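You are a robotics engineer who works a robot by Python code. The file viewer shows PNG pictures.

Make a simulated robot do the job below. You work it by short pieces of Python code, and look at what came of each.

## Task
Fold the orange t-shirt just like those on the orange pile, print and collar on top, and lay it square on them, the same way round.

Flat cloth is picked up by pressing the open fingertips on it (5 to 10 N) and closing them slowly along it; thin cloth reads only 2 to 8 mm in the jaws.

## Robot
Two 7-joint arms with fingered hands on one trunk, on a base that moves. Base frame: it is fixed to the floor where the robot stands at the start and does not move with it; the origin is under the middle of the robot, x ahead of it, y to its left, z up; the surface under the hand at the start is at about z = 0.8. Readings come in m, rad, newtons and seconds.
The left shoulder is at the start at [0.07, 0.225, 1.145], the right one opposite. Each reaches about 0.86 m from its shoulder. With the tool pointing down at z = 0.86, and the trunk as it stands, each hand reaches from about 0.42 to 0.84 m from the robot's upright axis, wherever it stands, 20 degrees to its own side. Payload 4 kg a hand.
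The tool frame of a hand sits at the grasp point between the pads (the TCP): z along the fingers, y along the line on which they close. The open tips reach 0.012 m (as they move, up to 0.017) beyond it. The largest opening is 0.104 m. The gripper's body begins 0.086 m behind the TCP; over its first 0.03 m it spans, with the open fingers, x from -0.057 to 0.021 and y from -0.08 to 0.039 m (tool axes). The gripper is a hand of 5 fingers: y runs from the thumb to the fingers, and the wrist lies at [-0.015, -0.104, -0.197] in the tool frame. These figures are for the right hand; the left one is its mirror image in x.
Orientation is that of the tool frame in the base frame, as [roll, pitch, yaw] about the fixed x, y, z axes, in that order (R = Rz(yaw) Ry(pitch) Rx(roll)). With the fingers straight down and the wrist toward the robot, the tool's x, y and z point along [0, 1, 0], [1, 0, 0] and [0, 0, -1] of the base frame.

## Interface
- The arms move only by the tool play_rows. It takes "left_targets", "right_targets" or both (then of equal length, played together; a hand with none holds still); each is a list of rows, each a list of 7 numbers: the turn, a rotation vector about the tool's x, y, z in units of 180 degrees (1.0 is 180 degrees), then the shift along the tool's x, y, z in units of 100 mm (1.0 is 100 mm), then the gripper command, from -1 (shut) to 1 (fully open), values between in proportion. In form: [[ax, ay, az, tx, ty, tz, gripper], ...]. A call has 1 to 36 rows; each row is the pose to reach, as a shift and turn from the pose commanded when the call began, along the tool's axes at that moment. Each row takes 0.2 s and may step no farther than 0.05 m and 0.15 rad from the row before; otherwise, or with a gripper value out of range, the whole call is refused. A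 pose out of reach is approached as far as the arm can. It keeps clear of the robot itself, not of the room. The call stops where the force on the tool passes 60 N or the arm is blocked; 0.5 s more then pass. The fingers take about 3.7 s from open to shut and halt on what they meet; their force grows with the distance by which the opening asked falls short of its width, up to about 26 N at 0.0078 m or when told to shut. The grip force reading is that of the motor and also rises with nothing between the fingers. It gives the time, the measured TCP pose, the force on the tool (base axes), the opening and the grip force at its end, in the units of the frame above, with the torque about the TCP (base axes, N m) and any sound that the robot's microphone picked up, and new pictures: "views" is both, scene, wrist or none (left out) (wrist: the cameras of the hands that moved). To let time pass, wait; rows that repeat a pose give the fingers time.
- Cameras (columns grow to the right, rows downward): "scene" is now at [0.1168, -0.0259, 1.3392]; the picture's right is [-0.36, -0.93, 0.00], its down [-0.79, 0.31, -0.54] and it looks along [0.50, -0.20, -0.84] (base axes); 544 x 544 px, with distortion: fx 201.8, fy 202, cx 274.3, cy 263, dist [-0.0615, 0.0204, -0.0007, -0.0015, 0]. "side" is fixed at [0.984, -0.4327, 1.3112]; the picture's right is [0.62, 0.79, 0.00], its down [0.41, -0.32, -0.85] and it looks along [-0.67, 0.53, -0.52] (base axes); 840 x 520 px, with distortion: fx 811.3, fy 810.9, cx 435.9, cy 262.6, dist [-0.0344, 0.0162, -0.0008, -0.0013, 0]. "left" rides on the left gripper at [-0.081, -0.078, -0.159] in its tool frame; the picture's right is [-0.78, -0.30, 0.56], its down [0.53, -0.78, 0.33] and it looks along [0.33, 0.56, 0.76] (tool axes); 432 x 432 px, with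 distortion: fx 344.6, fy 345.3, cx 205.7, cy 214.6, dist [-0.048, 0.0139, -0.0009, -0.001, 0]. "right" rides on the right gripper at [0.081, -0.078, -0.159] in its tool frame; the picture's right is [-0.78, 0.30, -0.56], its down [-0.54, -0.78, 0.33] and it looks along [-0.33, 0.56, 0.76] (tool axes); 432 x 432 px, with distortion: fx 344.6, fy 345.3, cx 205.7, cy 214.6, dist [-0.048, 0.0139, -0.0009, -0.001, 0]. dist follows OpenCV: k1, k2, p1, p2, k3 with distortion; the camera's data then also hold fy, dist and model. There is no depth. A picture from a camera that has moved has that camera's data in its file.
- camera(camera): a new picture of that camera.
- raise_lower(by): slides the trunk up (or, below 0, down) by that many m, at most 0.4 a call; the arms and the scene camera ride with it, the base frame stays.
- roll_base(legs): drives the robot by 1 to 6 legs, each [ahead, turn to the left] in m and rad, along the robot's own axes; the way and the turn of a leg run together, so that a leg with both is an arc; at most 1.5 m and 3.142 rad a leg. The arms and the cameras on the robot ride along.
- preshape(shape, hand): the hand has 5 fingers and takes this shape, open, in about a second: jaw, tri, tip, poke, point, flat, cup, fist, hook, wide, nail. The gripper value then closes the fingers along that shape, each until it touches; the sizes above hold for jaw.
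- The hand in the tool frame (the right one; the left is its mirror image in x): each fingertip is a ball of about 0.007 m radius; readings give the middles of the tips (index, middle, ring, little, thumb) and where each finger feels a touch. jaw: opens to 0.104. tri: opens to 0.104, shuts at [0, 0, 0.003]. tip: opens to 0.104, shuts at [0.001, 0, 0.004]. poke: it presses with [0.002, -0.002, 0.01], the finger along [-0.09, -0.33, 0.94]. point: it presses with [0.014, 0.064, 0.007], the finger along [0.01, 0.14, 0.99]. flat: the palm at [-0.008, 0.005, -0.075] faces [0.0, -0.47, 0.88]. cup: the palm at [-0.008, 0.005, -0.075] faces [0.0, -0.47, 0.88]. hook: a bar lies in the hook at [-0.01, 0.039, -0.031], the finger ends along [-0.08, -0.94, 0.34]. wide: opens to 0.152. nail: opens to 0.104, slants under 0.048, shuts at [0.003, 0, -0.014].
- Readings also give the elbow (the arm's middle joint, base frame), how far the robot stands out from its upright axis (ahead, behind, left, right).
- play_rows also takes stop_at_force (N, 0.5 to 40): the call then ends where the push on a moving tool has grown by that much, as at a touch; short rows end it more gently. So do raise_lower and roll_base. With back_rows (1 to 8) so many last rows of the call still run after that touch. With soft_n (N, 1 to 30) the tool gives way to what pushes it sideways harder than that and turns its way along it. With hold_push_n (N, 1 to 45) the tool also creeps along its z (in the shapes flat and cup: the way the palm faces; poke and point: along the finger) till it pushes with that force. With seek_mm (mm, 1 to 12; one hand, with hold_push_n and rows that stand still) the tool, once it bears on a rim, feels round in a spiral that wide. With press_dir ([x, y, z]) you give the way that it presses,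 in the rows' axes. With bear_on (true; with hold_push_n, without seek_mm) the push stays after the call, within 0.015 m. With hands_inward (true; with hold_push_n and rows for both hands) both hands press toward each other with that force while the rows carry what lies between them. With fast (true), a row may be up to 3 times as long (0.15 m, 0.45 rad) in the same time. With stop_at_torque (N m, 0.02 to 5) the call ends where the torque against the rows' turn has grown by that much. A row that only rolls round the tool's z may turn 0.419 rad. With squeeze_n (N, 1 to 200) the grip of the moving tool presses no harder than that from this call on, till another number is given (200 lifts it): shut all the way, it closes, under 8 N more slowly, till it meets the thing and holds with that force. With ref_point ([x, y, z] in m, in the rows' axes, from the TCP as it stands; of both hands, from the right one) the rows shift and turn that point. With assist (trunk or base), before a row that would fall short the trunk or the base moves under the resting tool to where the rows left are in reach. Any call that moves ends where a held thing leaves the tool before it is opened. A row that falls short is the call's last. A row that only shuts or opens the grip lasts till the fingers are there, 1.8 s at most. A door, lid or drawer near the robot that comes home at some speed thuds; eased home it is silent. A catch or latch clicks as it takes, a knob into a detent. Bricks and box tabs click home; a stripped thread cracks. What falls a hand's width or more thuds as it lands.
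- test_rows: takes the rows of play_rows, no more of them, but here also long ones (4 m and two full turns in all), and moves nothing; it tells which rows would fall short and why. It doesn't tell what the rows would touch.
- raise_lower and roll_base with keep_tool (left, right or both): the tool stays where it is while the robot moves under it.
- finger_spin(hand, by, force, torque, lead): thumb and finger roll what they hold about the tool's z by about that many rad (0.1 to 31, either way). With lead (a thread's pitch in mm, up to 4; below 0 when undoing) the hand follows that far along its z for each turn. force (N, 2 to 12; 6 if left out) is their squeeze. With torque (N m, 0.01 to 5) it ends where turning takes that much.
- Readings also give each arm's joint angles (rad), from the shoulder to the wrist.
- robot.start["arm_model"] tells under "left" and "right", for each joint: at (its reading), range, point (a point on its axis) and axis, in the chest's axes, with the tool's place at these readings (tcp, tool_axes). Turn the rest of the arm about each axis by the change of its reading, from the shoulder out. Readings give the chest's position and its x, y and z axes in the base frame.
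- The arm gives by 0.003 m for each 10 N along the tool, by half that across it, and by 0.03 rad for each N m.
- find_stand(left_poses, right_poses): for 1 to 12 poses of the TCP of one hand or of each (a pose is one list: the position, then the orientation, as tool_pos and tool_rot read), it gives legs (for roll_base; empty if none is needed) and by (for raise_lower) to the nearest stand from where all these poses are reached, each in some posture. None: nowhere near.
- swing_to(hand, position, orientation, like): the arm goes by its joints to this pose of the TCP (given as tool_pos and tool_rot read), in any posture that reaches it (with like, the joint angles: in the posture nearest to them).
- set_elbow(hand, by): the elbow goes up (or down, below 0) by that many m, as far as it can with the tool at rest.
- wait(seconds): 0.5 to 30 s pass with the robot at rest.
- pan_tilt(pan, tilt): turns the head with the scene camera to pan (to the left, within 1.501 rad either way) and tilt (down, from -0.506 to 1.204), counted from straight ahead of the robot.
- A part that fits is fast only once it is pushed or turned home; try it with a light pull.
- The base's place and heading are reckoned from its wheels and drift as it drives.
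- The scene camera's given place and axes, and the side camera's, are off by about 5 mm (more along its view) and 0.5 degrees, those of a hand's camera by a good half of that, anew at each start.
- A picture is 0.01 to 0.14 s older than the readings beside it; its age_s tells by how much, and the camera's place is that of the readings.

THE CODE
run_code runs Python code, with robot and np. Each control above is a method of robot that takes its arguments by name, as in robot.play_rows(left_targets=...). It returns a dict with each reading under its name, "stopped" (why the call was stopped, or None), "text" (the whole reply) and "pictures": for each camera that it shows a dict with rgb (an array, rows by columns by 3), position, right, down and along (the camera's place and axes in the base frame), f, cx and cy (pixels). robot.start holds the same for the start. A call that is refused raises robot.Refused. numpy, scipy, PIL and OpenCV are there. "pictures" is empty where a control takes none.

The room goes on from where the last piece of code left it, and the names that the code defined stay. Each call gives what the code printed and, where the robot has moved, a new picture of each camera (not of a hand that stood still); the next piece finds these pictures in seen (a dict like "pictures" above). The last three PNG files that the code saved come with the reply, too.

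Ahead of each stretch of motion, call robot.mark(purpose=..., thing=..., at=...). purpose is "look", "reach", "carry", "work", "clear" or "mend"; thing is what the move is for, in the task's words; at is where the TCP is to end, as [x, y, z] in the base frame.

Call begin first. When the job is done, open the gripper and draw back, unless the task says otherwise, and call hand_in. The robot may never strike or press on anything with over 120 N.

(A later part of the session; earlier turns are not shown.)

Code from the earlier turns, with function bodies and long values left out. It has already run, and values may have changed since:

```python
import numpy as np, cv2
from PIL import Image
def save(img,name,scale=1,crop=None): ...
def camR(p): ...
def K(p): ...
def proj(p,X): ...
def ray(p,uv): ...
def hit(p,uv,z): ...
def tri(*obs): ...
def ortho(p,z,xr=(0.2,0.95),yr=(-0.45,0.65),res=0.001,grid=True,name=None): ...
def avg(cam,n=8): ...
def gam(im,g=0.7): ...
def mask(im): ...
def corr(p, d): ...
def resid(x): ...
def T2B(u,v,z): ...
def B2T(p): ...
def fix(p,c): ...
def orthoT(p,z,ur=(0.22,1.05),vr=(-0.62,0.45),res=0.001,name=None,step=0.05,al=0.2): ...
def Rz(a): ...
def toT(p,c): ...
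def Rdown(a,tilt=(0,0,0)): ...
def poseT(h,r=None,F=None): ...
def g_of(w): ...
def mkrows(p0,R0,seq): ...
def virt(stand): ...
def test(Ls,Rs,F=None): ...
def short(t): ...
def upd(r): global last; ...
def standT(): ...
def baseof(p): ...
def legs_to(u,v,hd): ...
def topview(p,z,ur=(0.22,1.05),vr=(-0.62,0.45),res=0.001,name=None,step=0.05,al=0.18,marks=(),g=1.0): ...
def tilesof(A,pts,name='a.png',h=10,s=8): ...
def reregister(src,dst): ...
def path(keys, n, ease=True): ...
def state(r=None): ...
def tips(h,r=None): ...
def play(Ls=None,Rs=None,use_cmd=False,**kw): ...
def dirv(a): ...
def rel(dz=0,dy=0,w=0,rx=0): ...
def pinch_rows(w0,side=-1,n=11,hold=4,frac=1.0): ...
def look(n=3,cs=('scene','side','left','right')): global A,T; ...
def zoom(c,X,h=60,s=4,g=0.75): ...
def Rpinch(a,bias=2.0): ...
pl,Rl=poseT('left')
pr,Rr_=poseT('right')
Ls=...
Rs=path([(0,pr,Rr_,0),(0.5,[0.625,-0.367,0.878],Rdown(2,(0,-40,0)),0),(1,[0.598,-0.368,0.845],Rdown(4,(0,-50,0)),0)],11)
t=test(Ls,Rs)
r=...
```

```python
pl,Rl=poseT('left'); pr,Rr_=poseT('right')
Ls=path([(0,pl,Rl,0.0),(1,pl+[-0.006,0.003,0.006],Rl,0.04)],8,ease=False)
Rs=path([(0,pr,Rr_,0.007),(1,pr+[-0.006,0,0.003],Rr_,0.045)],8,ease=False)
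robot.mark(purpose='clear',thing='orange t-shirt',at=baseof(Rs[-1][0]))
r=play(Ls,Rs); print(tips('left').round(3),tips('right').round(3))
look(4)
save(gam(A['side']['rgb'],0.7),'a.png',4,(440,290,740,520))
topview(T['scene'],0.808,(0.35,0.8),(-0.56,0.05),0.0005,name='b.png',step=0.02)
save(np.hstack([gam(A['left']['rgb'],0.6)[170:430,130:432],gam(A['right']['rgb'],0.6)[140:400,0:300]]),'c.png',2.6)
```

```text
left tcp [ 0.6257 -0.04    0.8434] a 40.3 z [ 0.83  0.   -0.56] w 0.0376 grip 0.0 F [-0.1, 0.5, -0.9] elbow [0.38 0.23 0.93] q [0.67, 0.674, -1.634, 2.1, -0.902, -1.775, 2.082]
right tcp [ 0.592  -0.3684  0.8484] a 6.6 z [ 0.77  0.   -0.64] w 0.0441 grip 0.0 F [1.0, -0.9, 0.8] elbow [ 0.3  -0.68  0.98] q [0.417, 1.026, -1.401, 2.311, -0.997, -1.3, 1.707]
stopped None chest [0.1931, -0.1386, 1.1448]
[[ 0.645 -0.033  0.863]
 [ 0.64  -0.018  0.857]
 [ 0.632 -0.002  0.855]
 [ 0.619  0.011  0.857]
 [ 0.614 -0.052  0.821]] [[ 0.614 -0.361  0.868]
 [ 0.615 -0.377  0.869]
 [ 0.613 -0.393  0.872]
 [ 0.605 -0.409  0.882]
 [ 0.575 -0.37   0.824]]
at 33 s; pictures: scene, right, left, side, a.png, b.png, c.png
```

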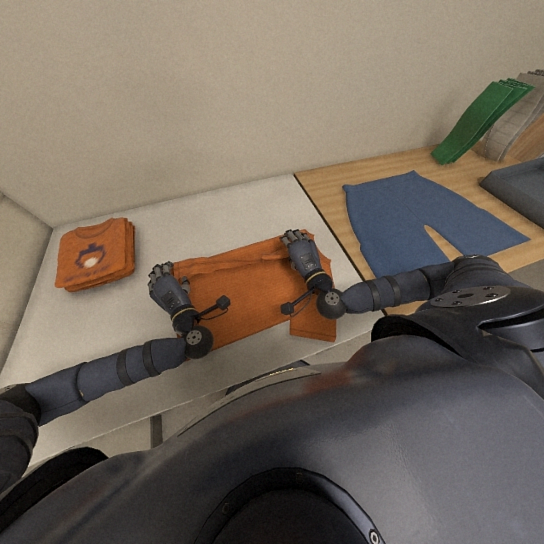

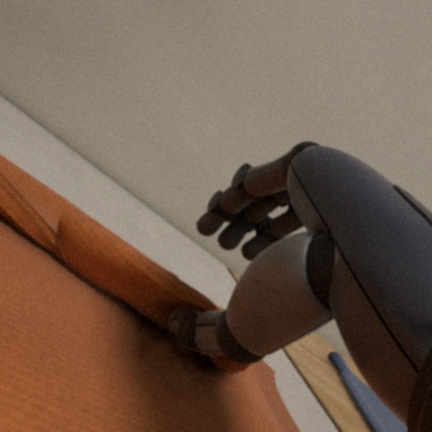

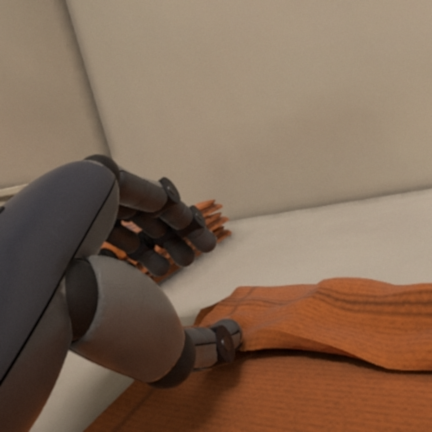

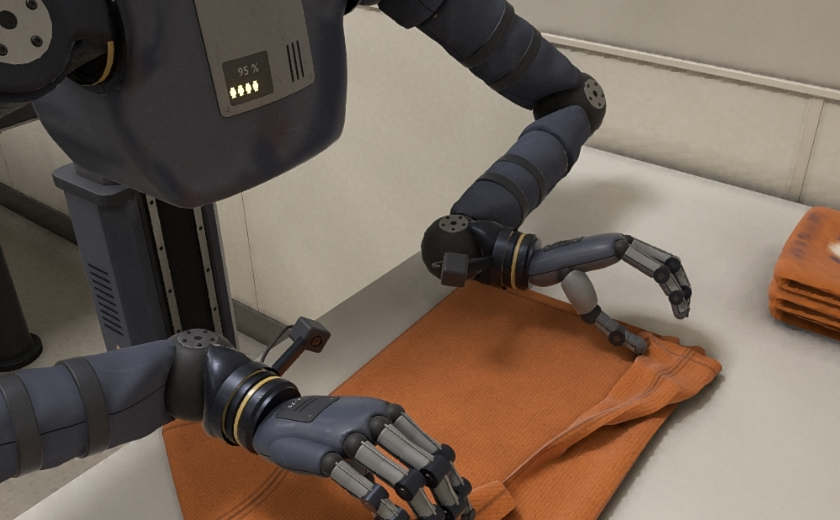

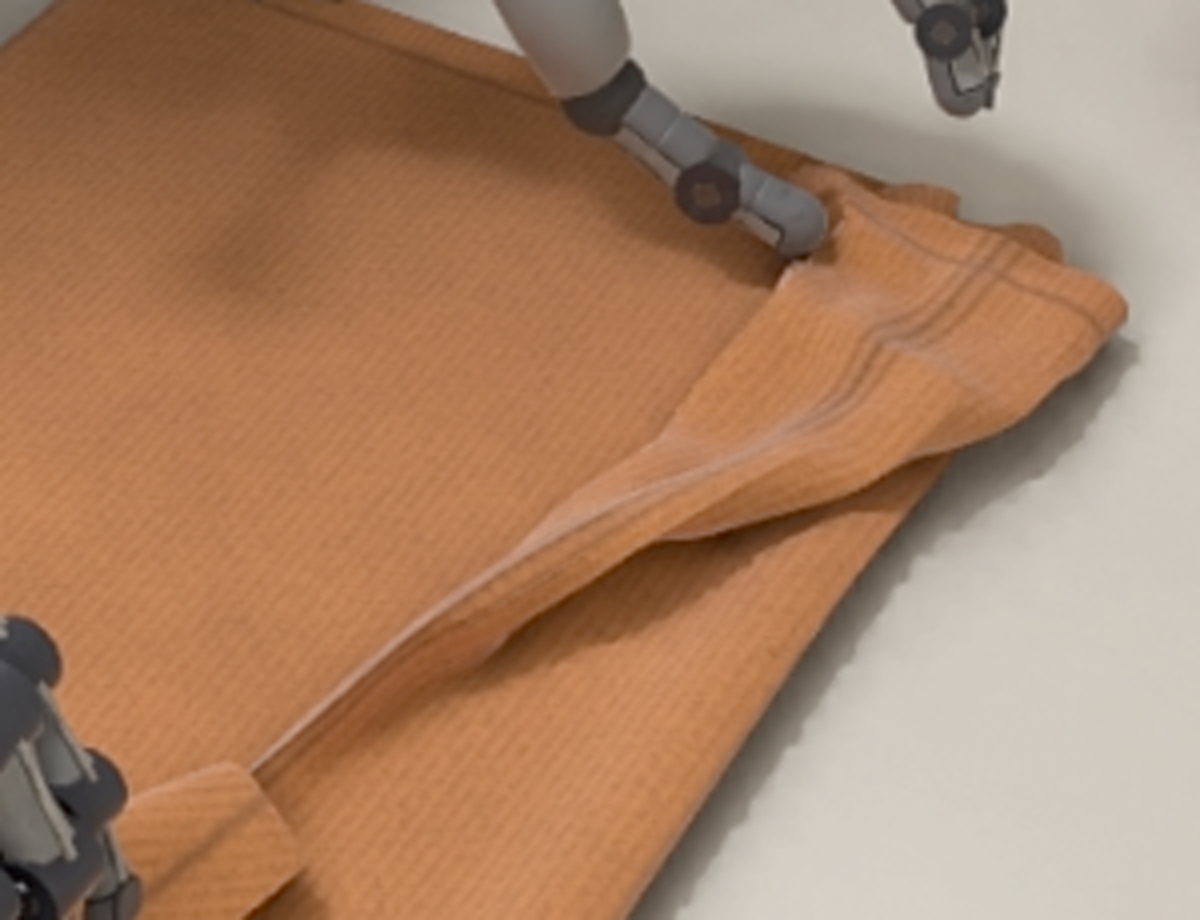

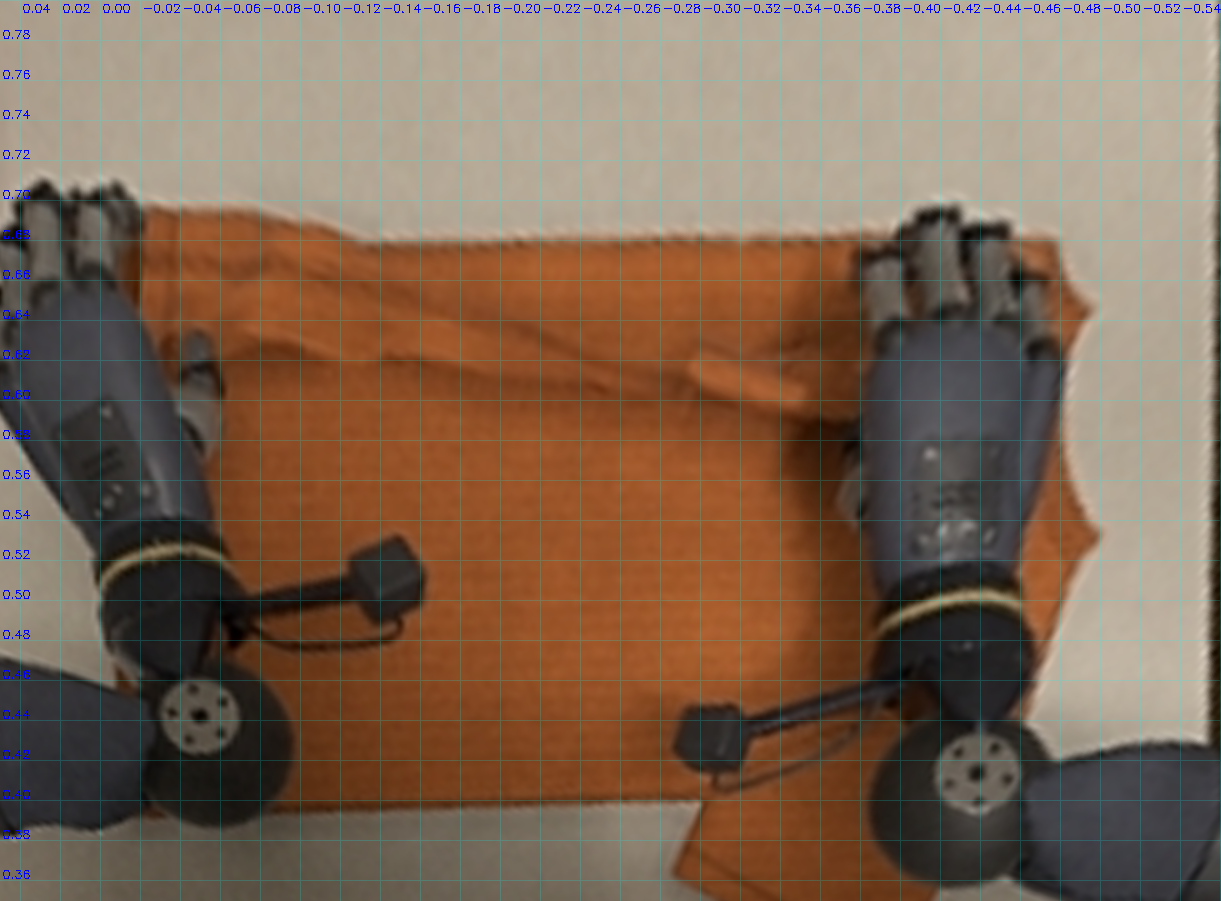

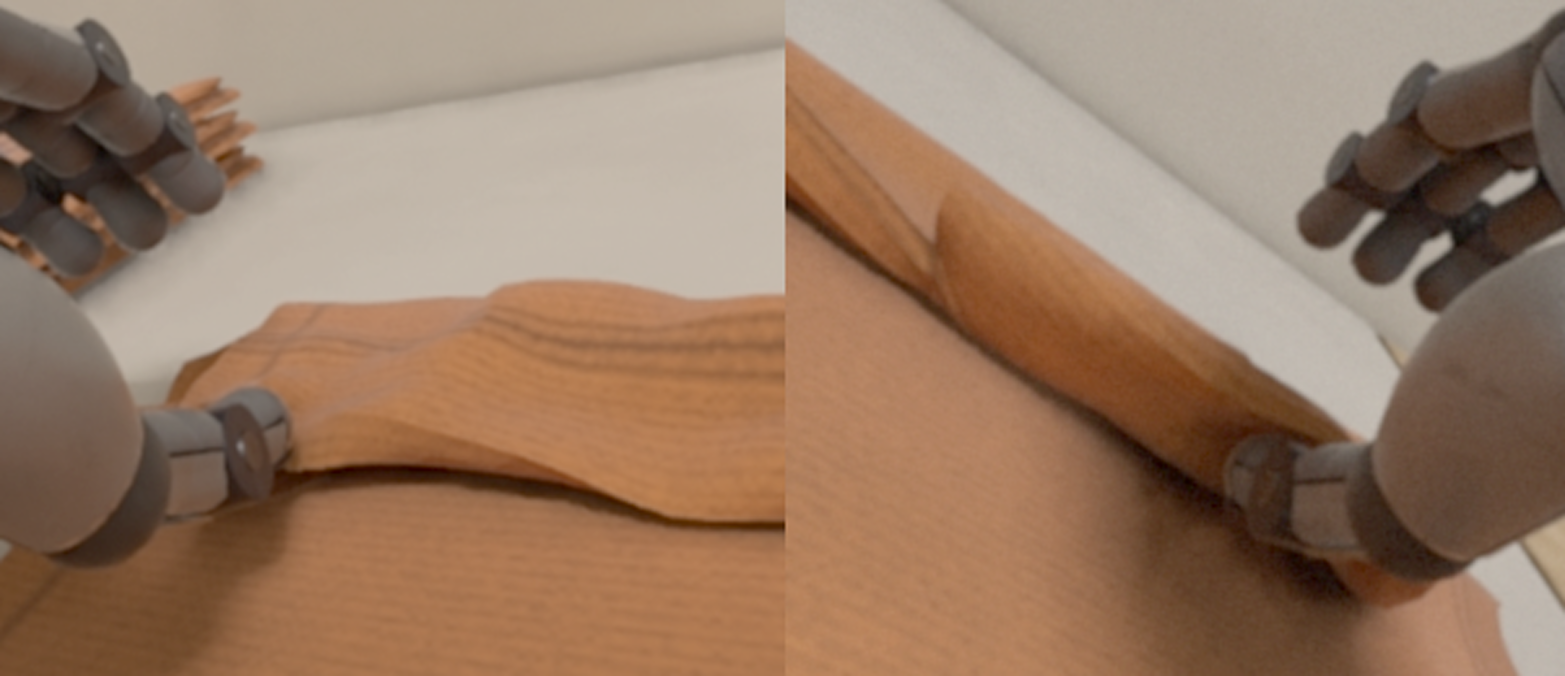

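```python
pl,Rl=poseT('left'); pr,Rr_=poseT('right')
Ls=path([(0,pl,Rl,0.038),(0.35,pl+[-0.006,0,0.03],Rdown(20,(0,-45,0)),0.038),(1,[0.655,-0.04,0.885],Rdown(0,(0,-10,0)),0.038)],11)
Rs=path([(0,pr,Rr_,0.044),(0.35,pr+[-0.012,0,0.03],Rdown(4,(0,-42,0)),0.044),(1,[0.625,-0.38,0.90],Rdown(0,(0,-10,0)),0.044)],11)
t=test(Ls,Rs); print(short(t))
robot.mark(purpose='mend',thing='orange t-shirt, turned-back strip and sleeve end',at=baseof(Ls[-1][0]))
r=play(Ls,Rs)
look(5)
save(gam(A['side']['rgb'],0.7),'a.png',4,(440,290,740,520))
topview(T['scene'],0.812,(0.35,0.8),(-0.56,0.05),0.0005,name='b.png',step=0.02)
save(np.hstack([gam(A['left']['rgb'],0.6)[170:430,130:432],gam(A['right']['rgb'],0.6)[170:430,0:300]]),'c.png',2.6)
```

```text
right hand would fall short: row 6, 7, 8 (row 6: joint 4 at its end (1 is at the shoulder); short by 0.007 m and 0.105 rad; another posture of the arm reaches the last pose; with assist the robot looks for a place from which the rows are in reach)
left tcp [ 0.6233 -0.0408  0.88  ] a 15.5 z [ 0.56 -0.03 -0.83] w 0.0369 grip 0.0 F [-2.1, 0.5, -1.2] elbow [0.39 0.26 0.99] q [0.85, 0.801, -1.489, 2.363, -0.318, -1.648, 1.714]
right tcp [ 0.5823 -0.3687  0.8808] a 4.0 z [ 0.61 -0.   -0.79] w 0.0441 grip 0.1 F [-0.1, -0.7, 0.7] elbow [ 0.31 -0.69  1.  ] q [0.515, 1.075, -1.302, 2.51, -0.557, -1.356, 1.501]
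stopped None chest [0.1931, -0.1387, 1.1454]
at 35 s; pictures: scene, right, left, side, a.png, b.png, c.png
```

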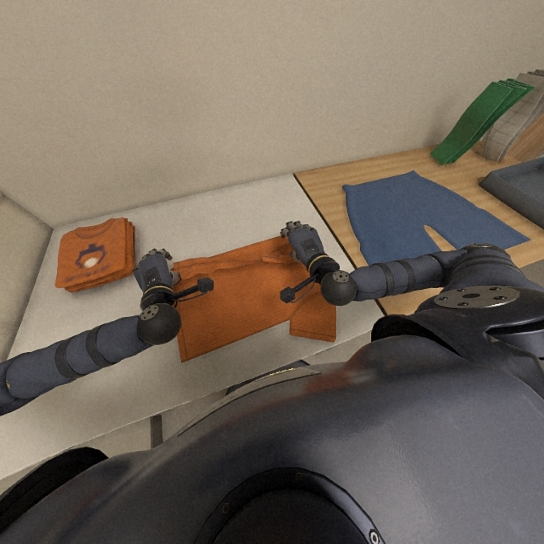

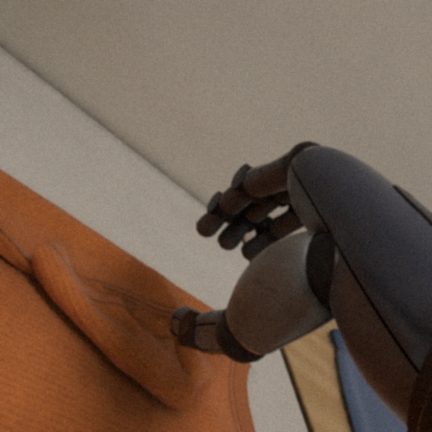

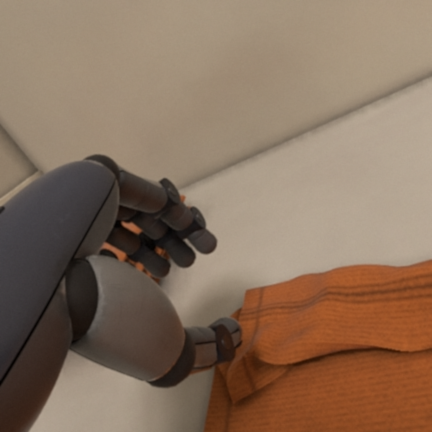

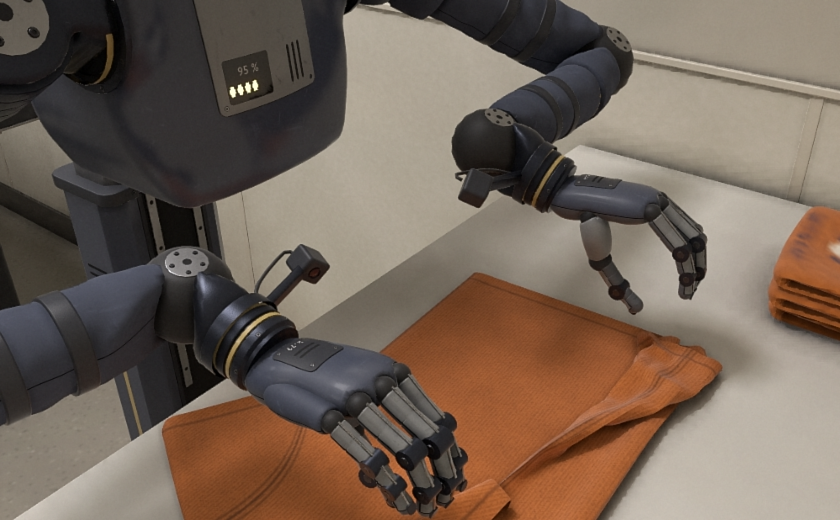

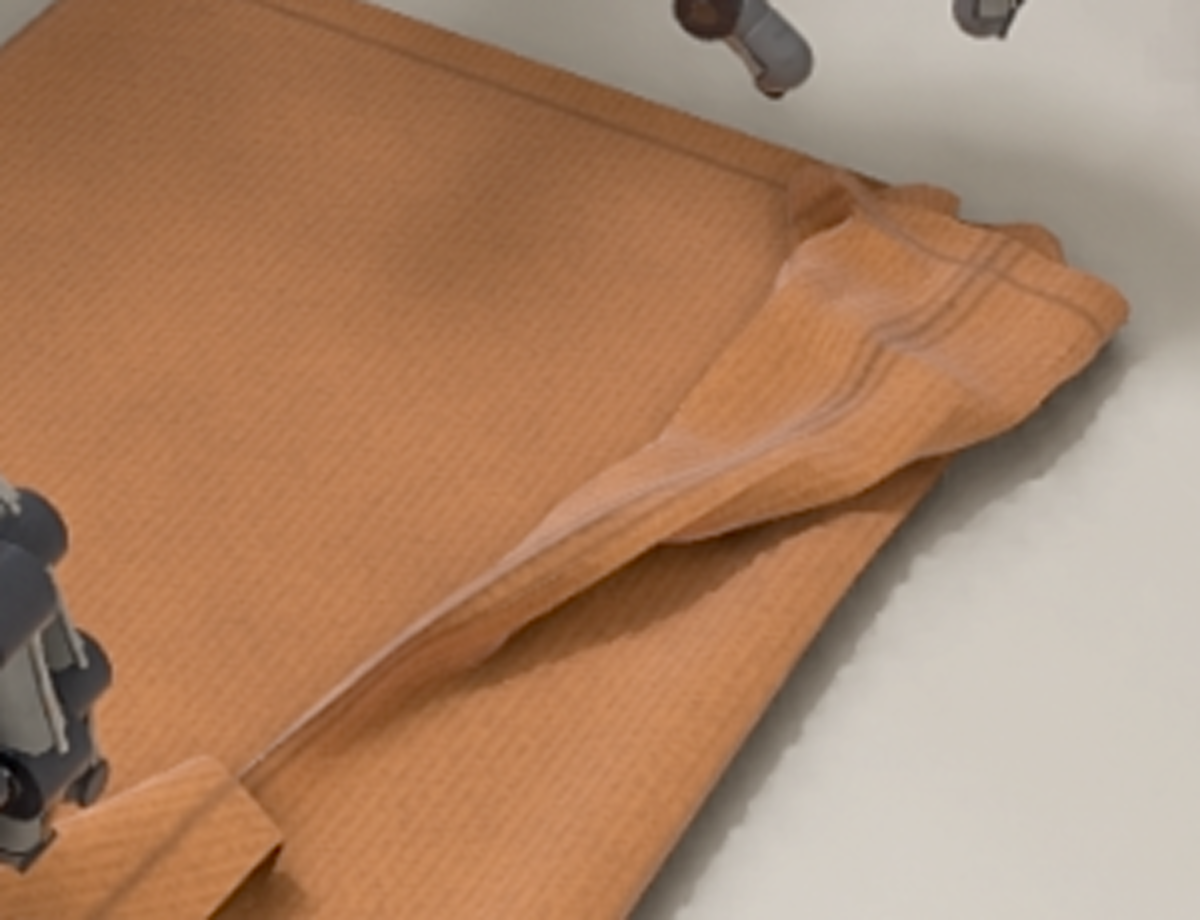

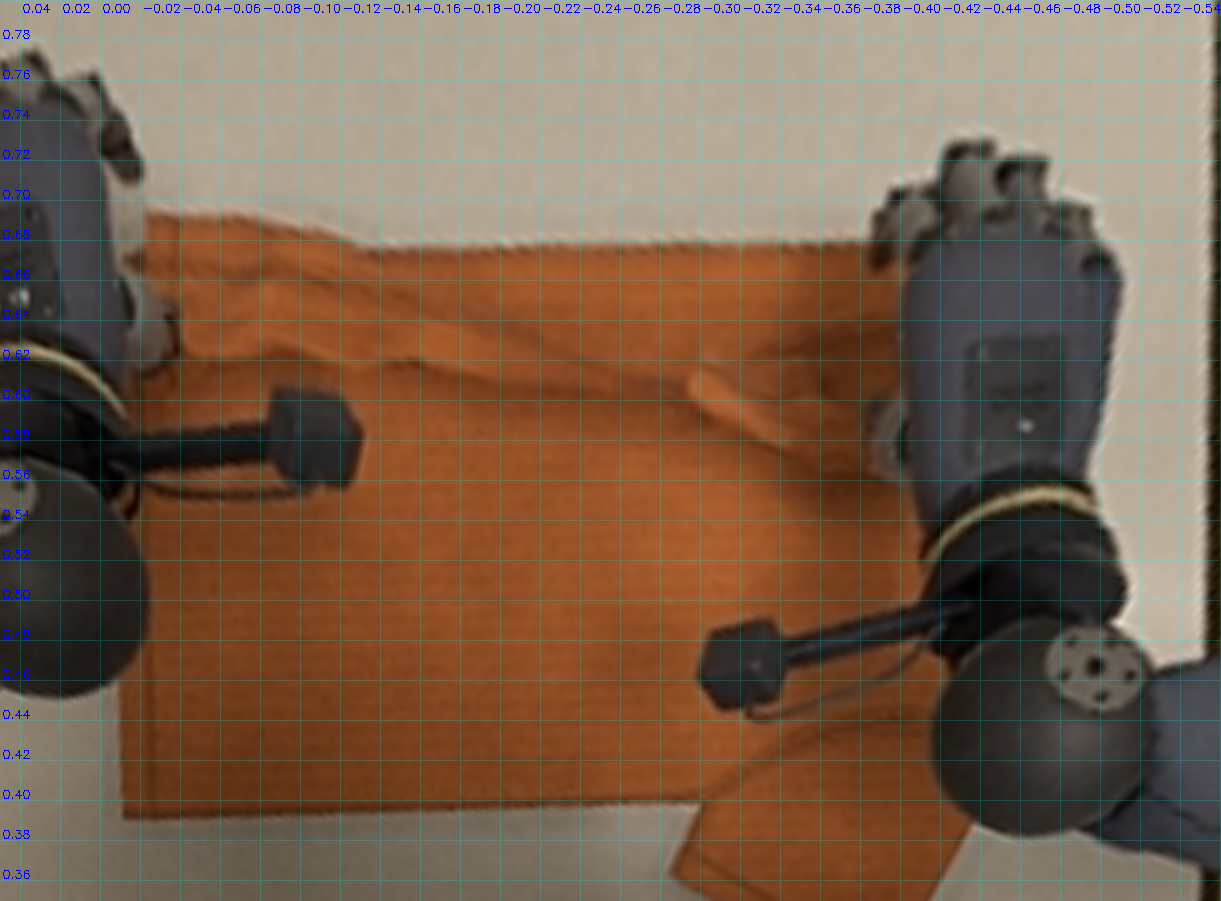

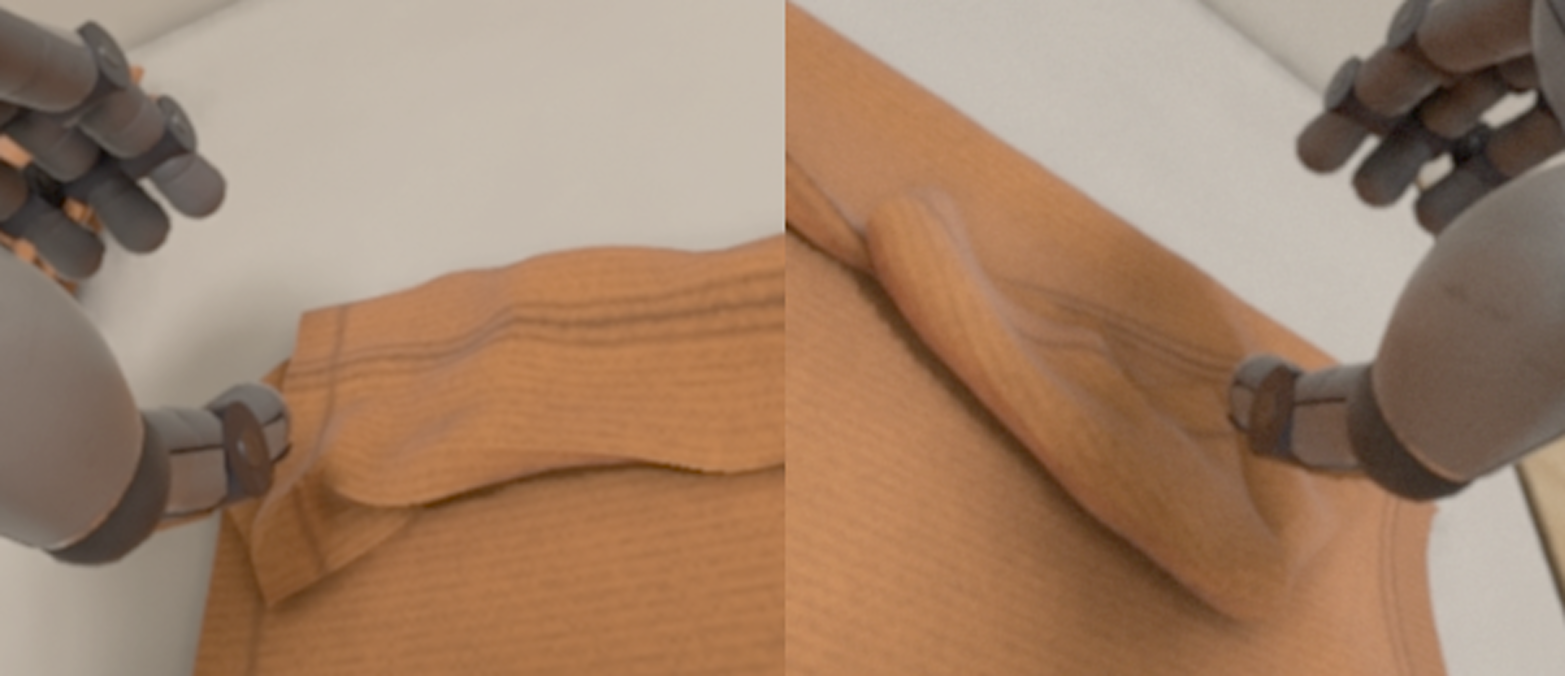

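```python
def go(Ls=None,Rs=None,**kw):
    t=test(Ls,Rs)
    if 'every row is in reach' not in t: print('NOT PLAYED:',short(t)); return None
    return play(Ls,Rs,**kw)
pl,Rl=poseT('left'); pr,Rr_=poseT('right')
Ls=path([(0,pl,Rl,0.038),(1,[0.665,-0.04,0.875],Rdown(0,(0,-5,0)),0.038)],7)
Rs=path([(0,pr,Rr_,0.044),(1,[0.64,-0.39,0.885],Rdown(0,(0,-5,0)),0.044)],7)
r=go(Ls,Rs)
look(6)
save(gam(A['side']['rgb'],0.7),'a.png',3,(380,290,740,520))
save(gam(A['right']['rgb'],0.6),'b.png',3.4,(0,130,330,432))
save(gam(A['left']['rgb'],0.6),'c.png',3.4,(130,170,432,432))
```

```text
left tcp [ 0.6652 -0.0393  0.8751] a 0.4 z [ 0.09  0.   -1.  ] w 0.0369 grip 0.1 F [-3.0, 0.4, 0.6] elbow [0.43 0.26 1.04] q [1.11, 0.794, -1.321, 2.119, 0.555, -1.438, 1.285]
right tcp [ 0.6393 -0.3901  0.8858] a 0.1 z [ 0.09  0.   -1.  ] w 0.0441 grip 0.1 F [1.2, 0.8, 0.2] elbow [ 0.38 -0.68  1.04] q [0.92, 1.012, -1.096, 2.26, 0.585, -1.4, 1.168]
stopped None chest [0.1931, -0.1386, 1.1458]
at 37 s; pictures: scene, right, left, side, a.png, b.png, c.png
```

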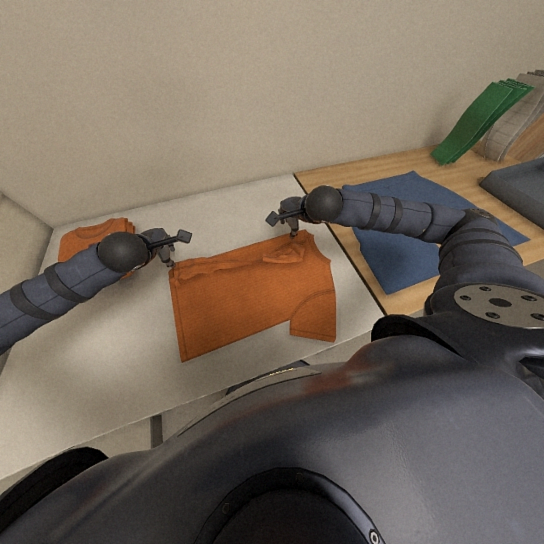

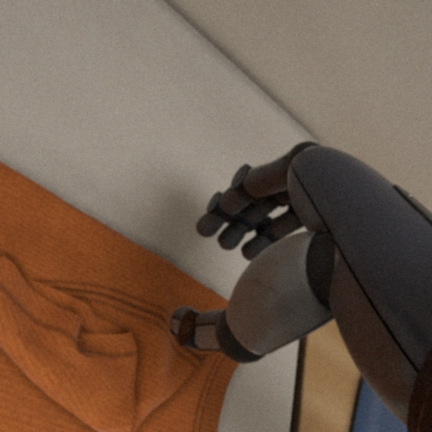

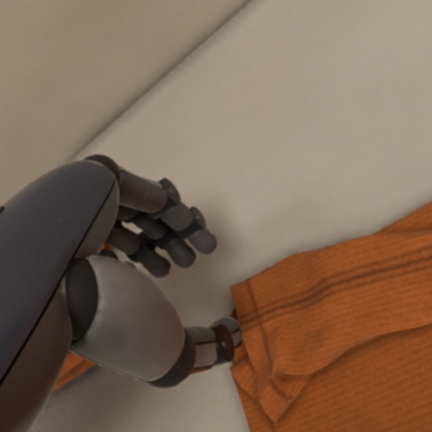

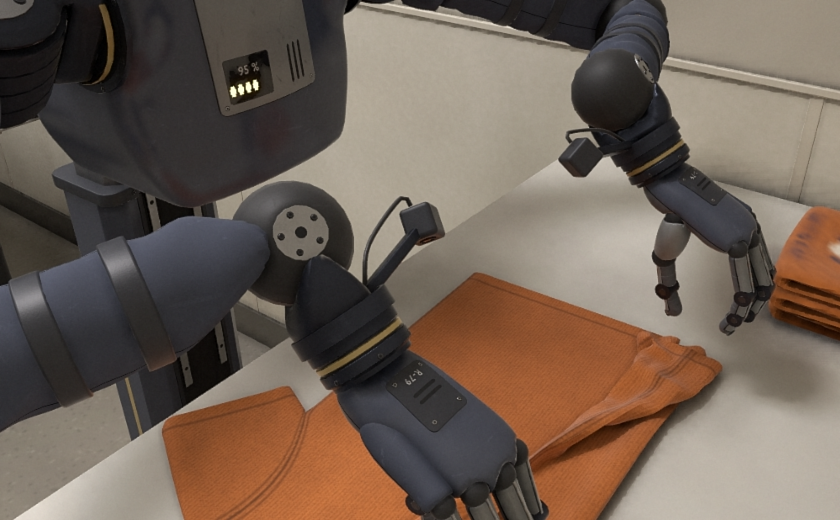

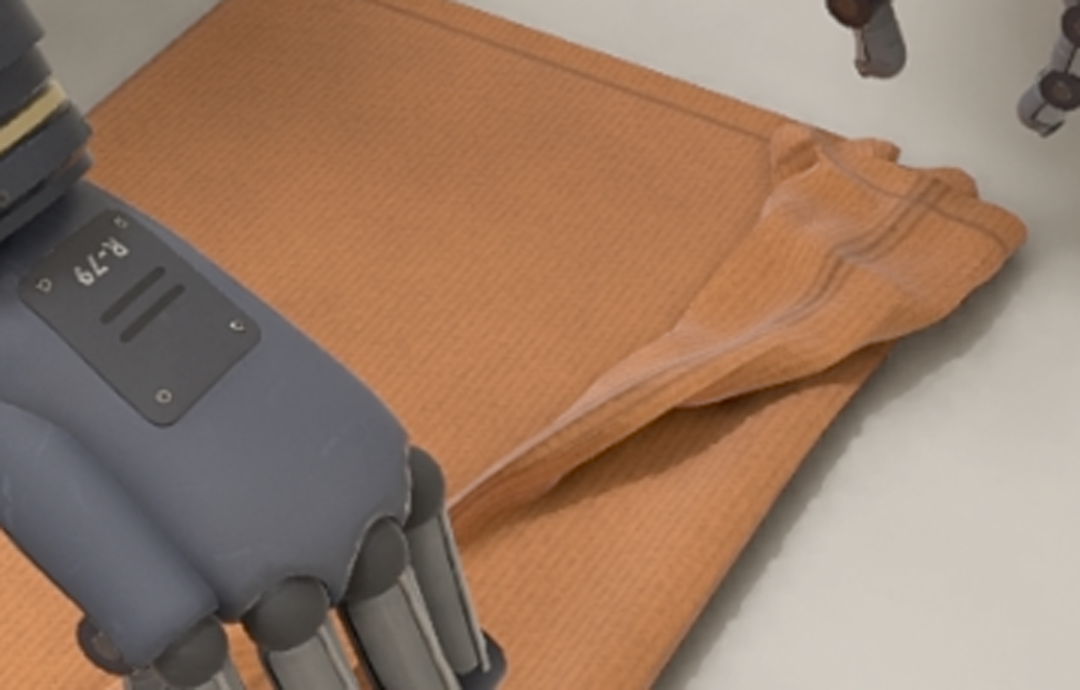

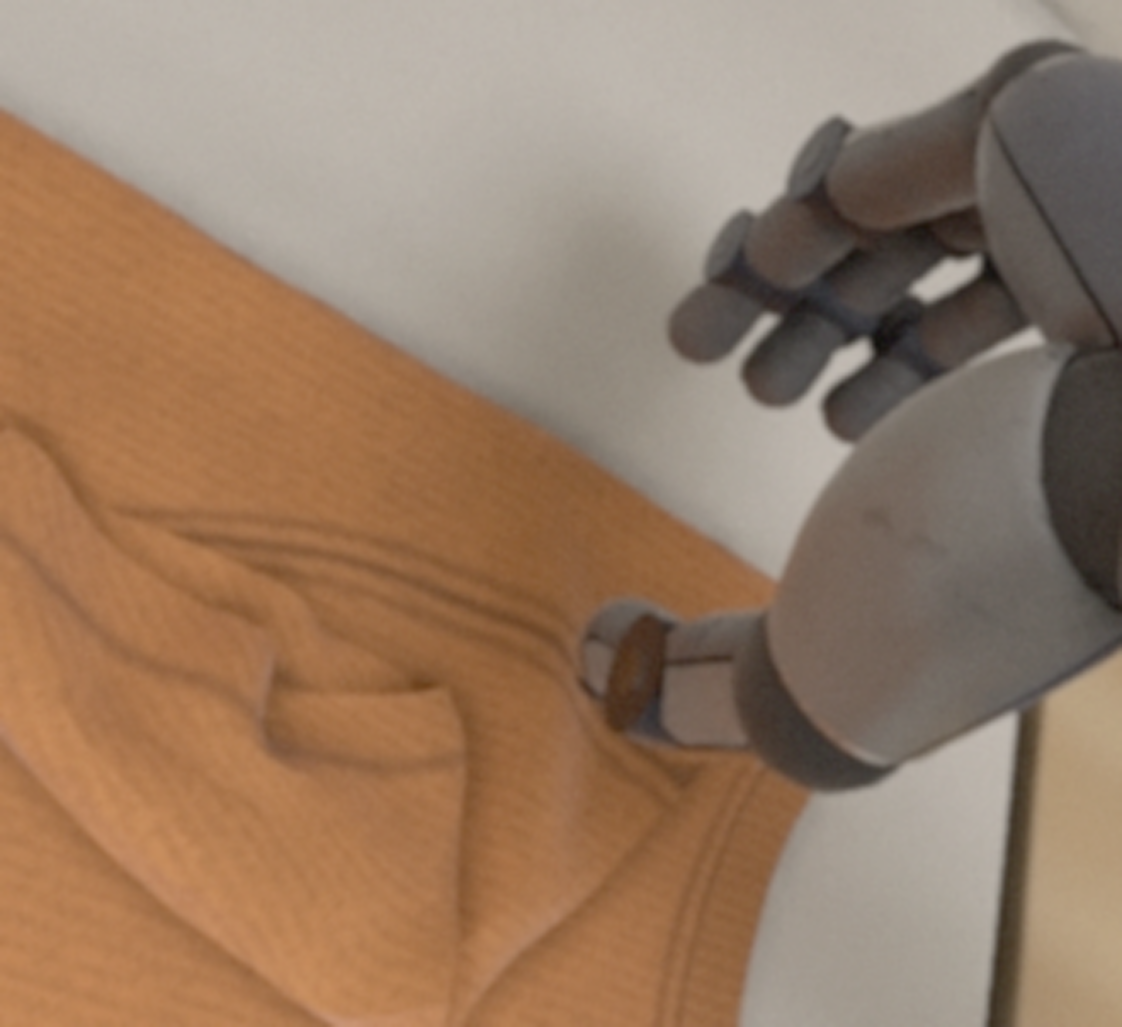

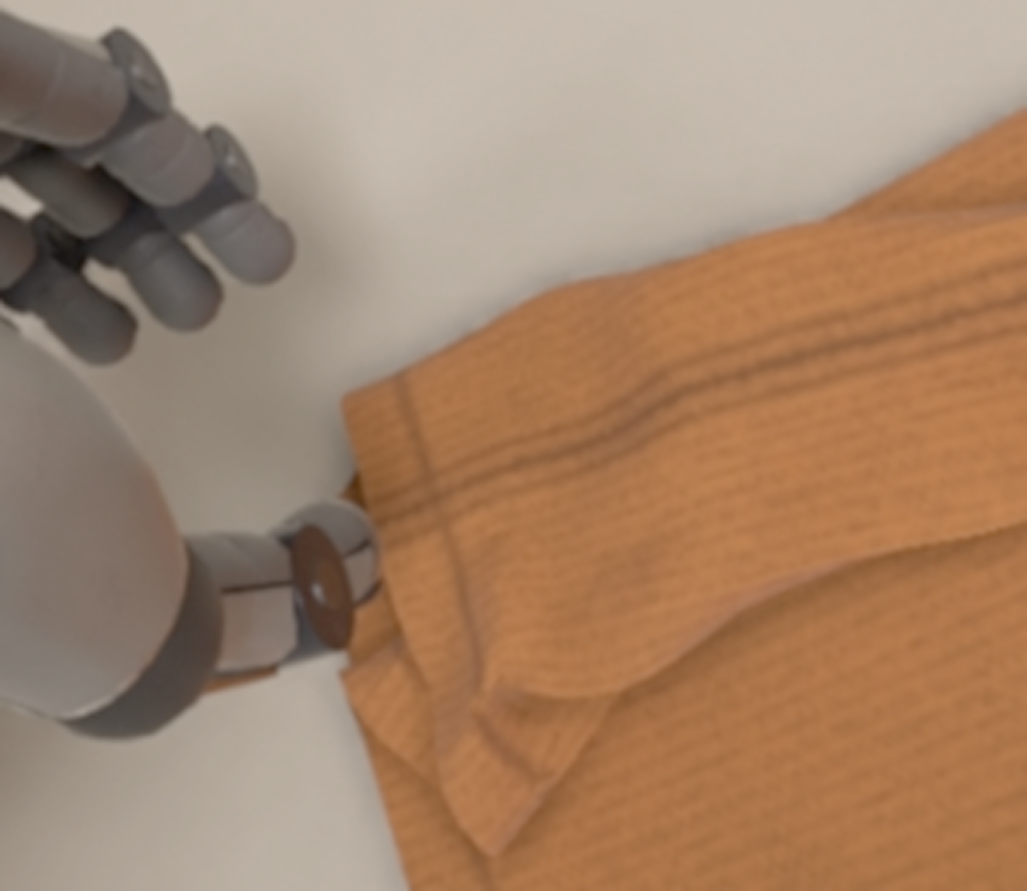

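```python
def L2(x,y): return (130+x/3.4-0.35,170+y/3.4-0.35)
def S2(x,y): return (380+x/3-0.33,290+y/3-0.33)
def R2(x,y): return (x/3.4-0.35,130+y/3.4-0.35)
print('seam x hem',tri((T['left'],L2(437,495)),(T['side'],S2(925,200))))
print('outer corner',tri((T['left'],L2(343,400)),(T['side'],S2(1020,222))))
print('seam knee',tri((T['left'],L2(670,388)),(T['side'],S2(835,262))))
def contrast(im,lo=1,hi=99):
    g=cv2.cvtColor(im,cv2.COLOR_RGB2GRAY); cl=cv2.createCLAHE(3.0,(4,4)).apply(g)
    return np.clip(im.astype(np.float32)*((cl+1.)/(g+1.))[...,None]*0.9,0,255).astype(np.uint8)
a=topview(T['left'],0.818,(0.55,0.73),(-0.22,0.03),0.0003,step=0.02,g=0.7)
b=topview(T['side'],0.818,(0.55,0.73),(-0.22,0.03),0.0003,step=0.02,g=0.7)
Image.fromarray(np.vstack([a[:,:830],b[:,:830]])).save('a.png')
a=topview(T['right'],0.815,(0.50,0.70),(-0.52,-0.24),0.00035,step=0.02,g=0.7)
b=topview(T['scene'],0.815,(0.50,0.70),(-0.52,-0.24),0.00035,step=0.02,g=0.7)
Image.fromarray(np.vstack([a[:,:798],b[:,:798]])).save('b.png')
```

```text
seam x hem (array([ 0.6585, -0.0373,  0.8186]), array([0.0009, 0.0009]))
outer corner (array([ 0.6873, -0.0235,  0.8147]), array([0.0006, 0.0006]))
seam knee (array([ 0.6512, -0.0899,  0.8256]), array([0.0017, 0.0017]))
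at 37 s; pictures: a.png, b.png
```

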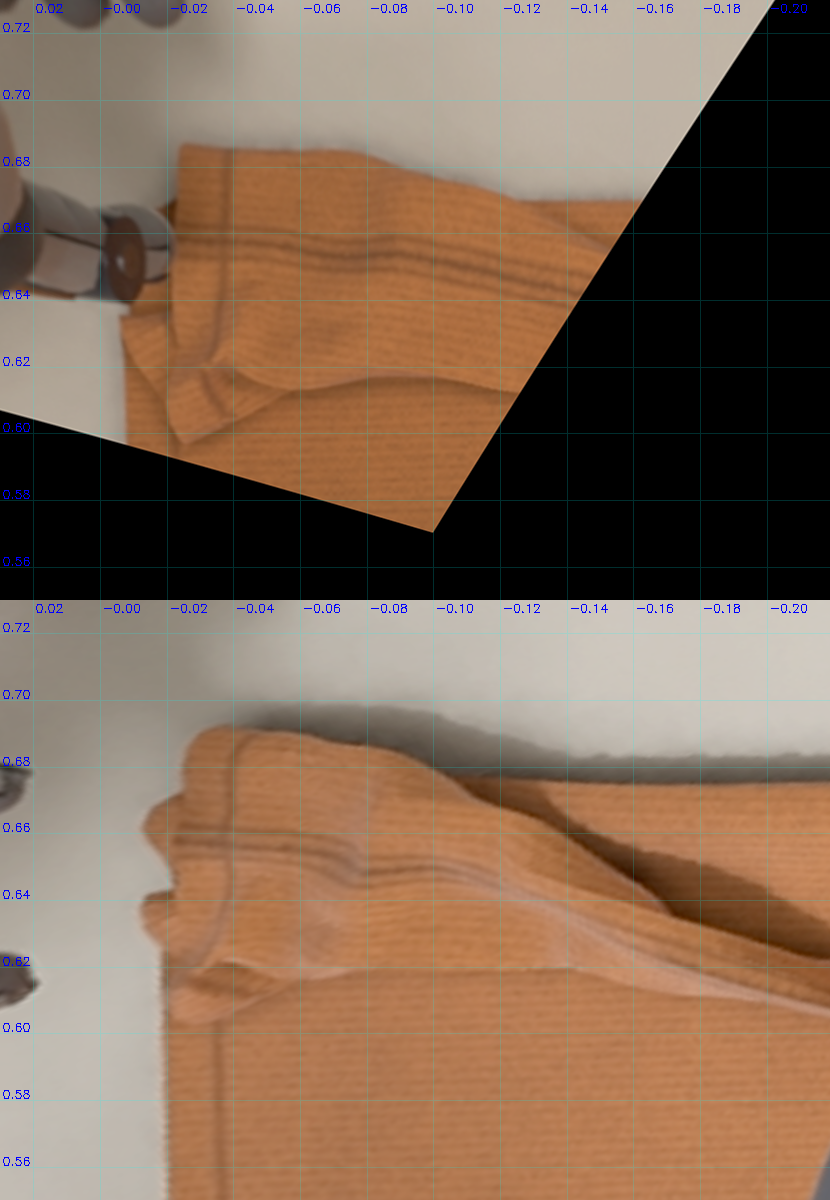

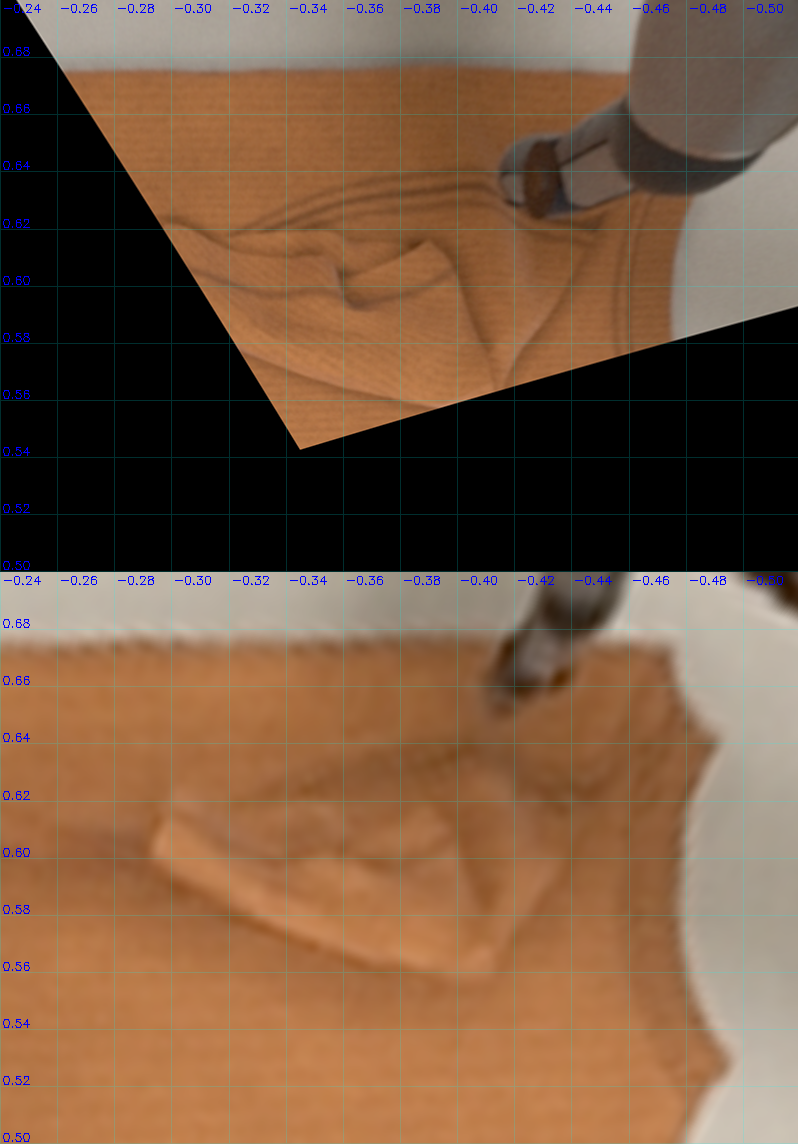

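```python
pl,Rl=poseT('left')
W2=0.046
Ls=path([(0,pl,Rl,0.038),(0.6,[0.657,-0.052,0.84],Rpinch(0,0.5),W2),(1,[0.657,-0.052,0.8225],Rpinch(0,0.5),W2)],8)
robot.mark(purpose='mend',thing='orange t-shirt, rolled hem corner',at=baseof(Ls[-1][0]))
r=go(Ls,None); print(tips('left').round(4))
look(4,('left','side'))
Image.fromarray(np.hstack([zoom('left',poseT('left')[0],110),zoom('side',poseT('left')[0],80)])).save('a.png')
```

```text
left tcp [ 0.6575 -0.052   0.8216] a 0.0 z [ 0.01  0.   -1.  ] w 0.0448 grip 0.1 F [0.1, 1.6, -0.3] elbow [0.43 0.25 1.02] q [1.031, 0.74, -1.36, 2.035, 0.522, -1.395, 1.285]
right tcp [ 0.6396 -0.3901  0.8855] a 0.0 z [ 0.09  0.   -1.  ] w 0.0441 grip 0.0 F [1.3, 1.1, 0.1] elbow [ 0.38 -0.68  1.04] q [0.918, 1.012, -1.096, 2.26, 0.581, -1.398, 1.169]
stopped None chest [0.1932, -0.1386, 1.1458]
[[ 0.6874 -0.0578  0.8188]
 [ 0.6873 -0.0408  0.8173]
 [ 0.6872 -0.024   0.8222]
 [ 0.6903 -0.0098  0.8337]
 [ 0.6261 -0.0521  0.8183]]
at 39 s; pictures: scene, left, side, a.png
```

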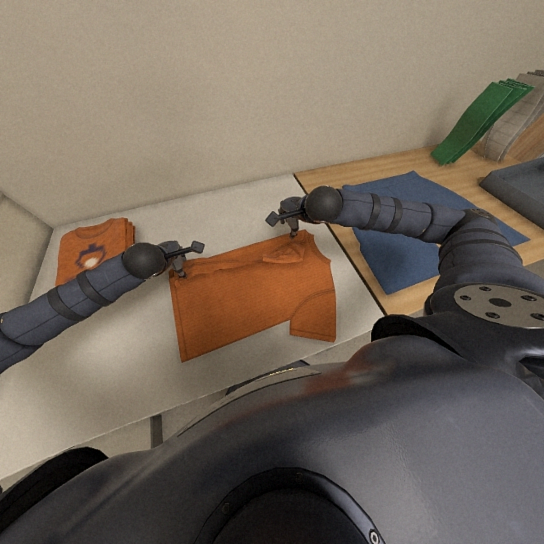

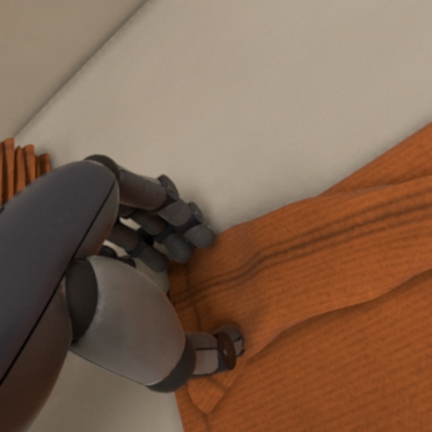

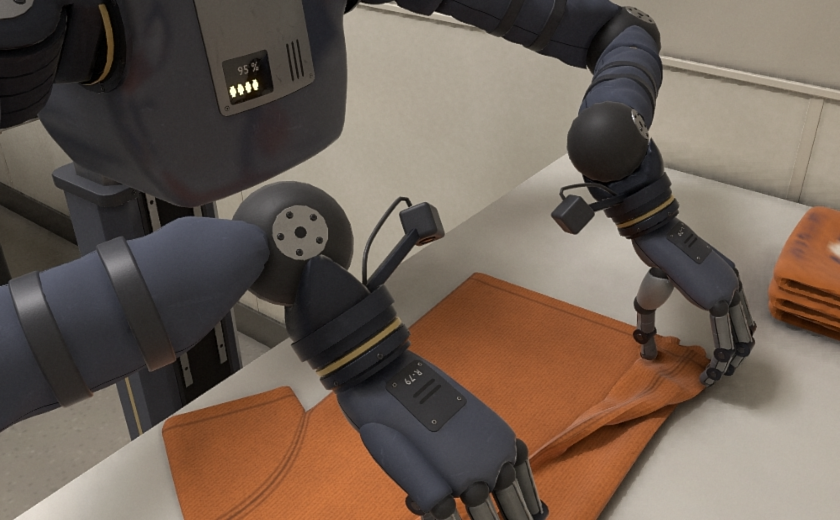

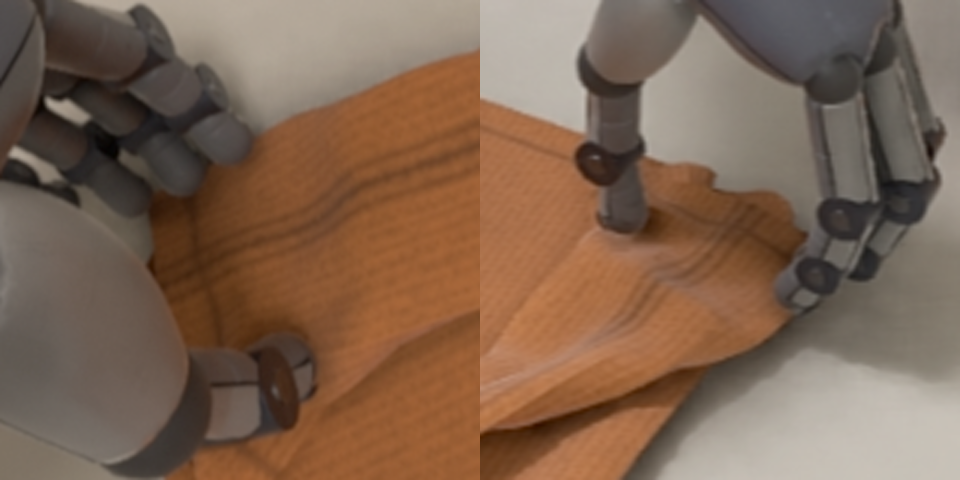

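```python
def pinch2(w0,side=-1,n=11,dz=0.0,wend=0.0,hold=2):
    # keep the thumb (side=-1) or the fingers (side=+1) where they are while closing
    rows=[]; tot=(w0+0.015)/2-(0.004 if side<0 else 0.010)
    for i in range(1,n+1):
        w=w0+(0.006-w0)*i/n; rows.append(rel(dz*min(1,i/3),side*tot*i/n,w))
    return rows+[rel(dz,side*tot,wend)]*hold
r=upd(robot.play_rows(left_targets=pinch2(W2,dz=0.0015),squeeze_n=10)); state(); print(r['left_fingertips'])
look(4,('left','side'))
Image.fromarray(np.hstack([zoom('left',poseT('left')[0],110),zoom('side',poseT('left')[0],80)])).save('a.png')
```

```text
left tcp [ 0.6309 -0.0518  0.8206] a 0.0 z [ 0.01  0.   -1.  ] w 0.0049 grip 9.7 F [-0.4, 0.8, 1.9] elbow [0.43 0.26 1.02] q [1.021, 0.77, -1.386, 2.128, 0.494, -1.433, 1.34]
right tcp [ 0.6396 -0.3901  0.8855] a 0.0 z [ 0.09  0.   -1.  ] w 0.0441 grip 0.1 F [1.5, 1.1, 0.1] elbow [ 0.38 -0.68  1.04] q [0.922, 1.012, -1.094, 2.26, 0.583, -1.401, 1.168]
stopped None chest [0.1932, -0.1386, 1.1447]
[[-0.0057, 0.0069, 0.0031], [0.0115, 0.009, 0.0033], [0.028, 0.0056, 0.0], [0.0427, 0.0074, -0.0123], [-0.0003, -0.0017, 0.0005]]
at 43 s; pictures: scene, left, side, a.png
```

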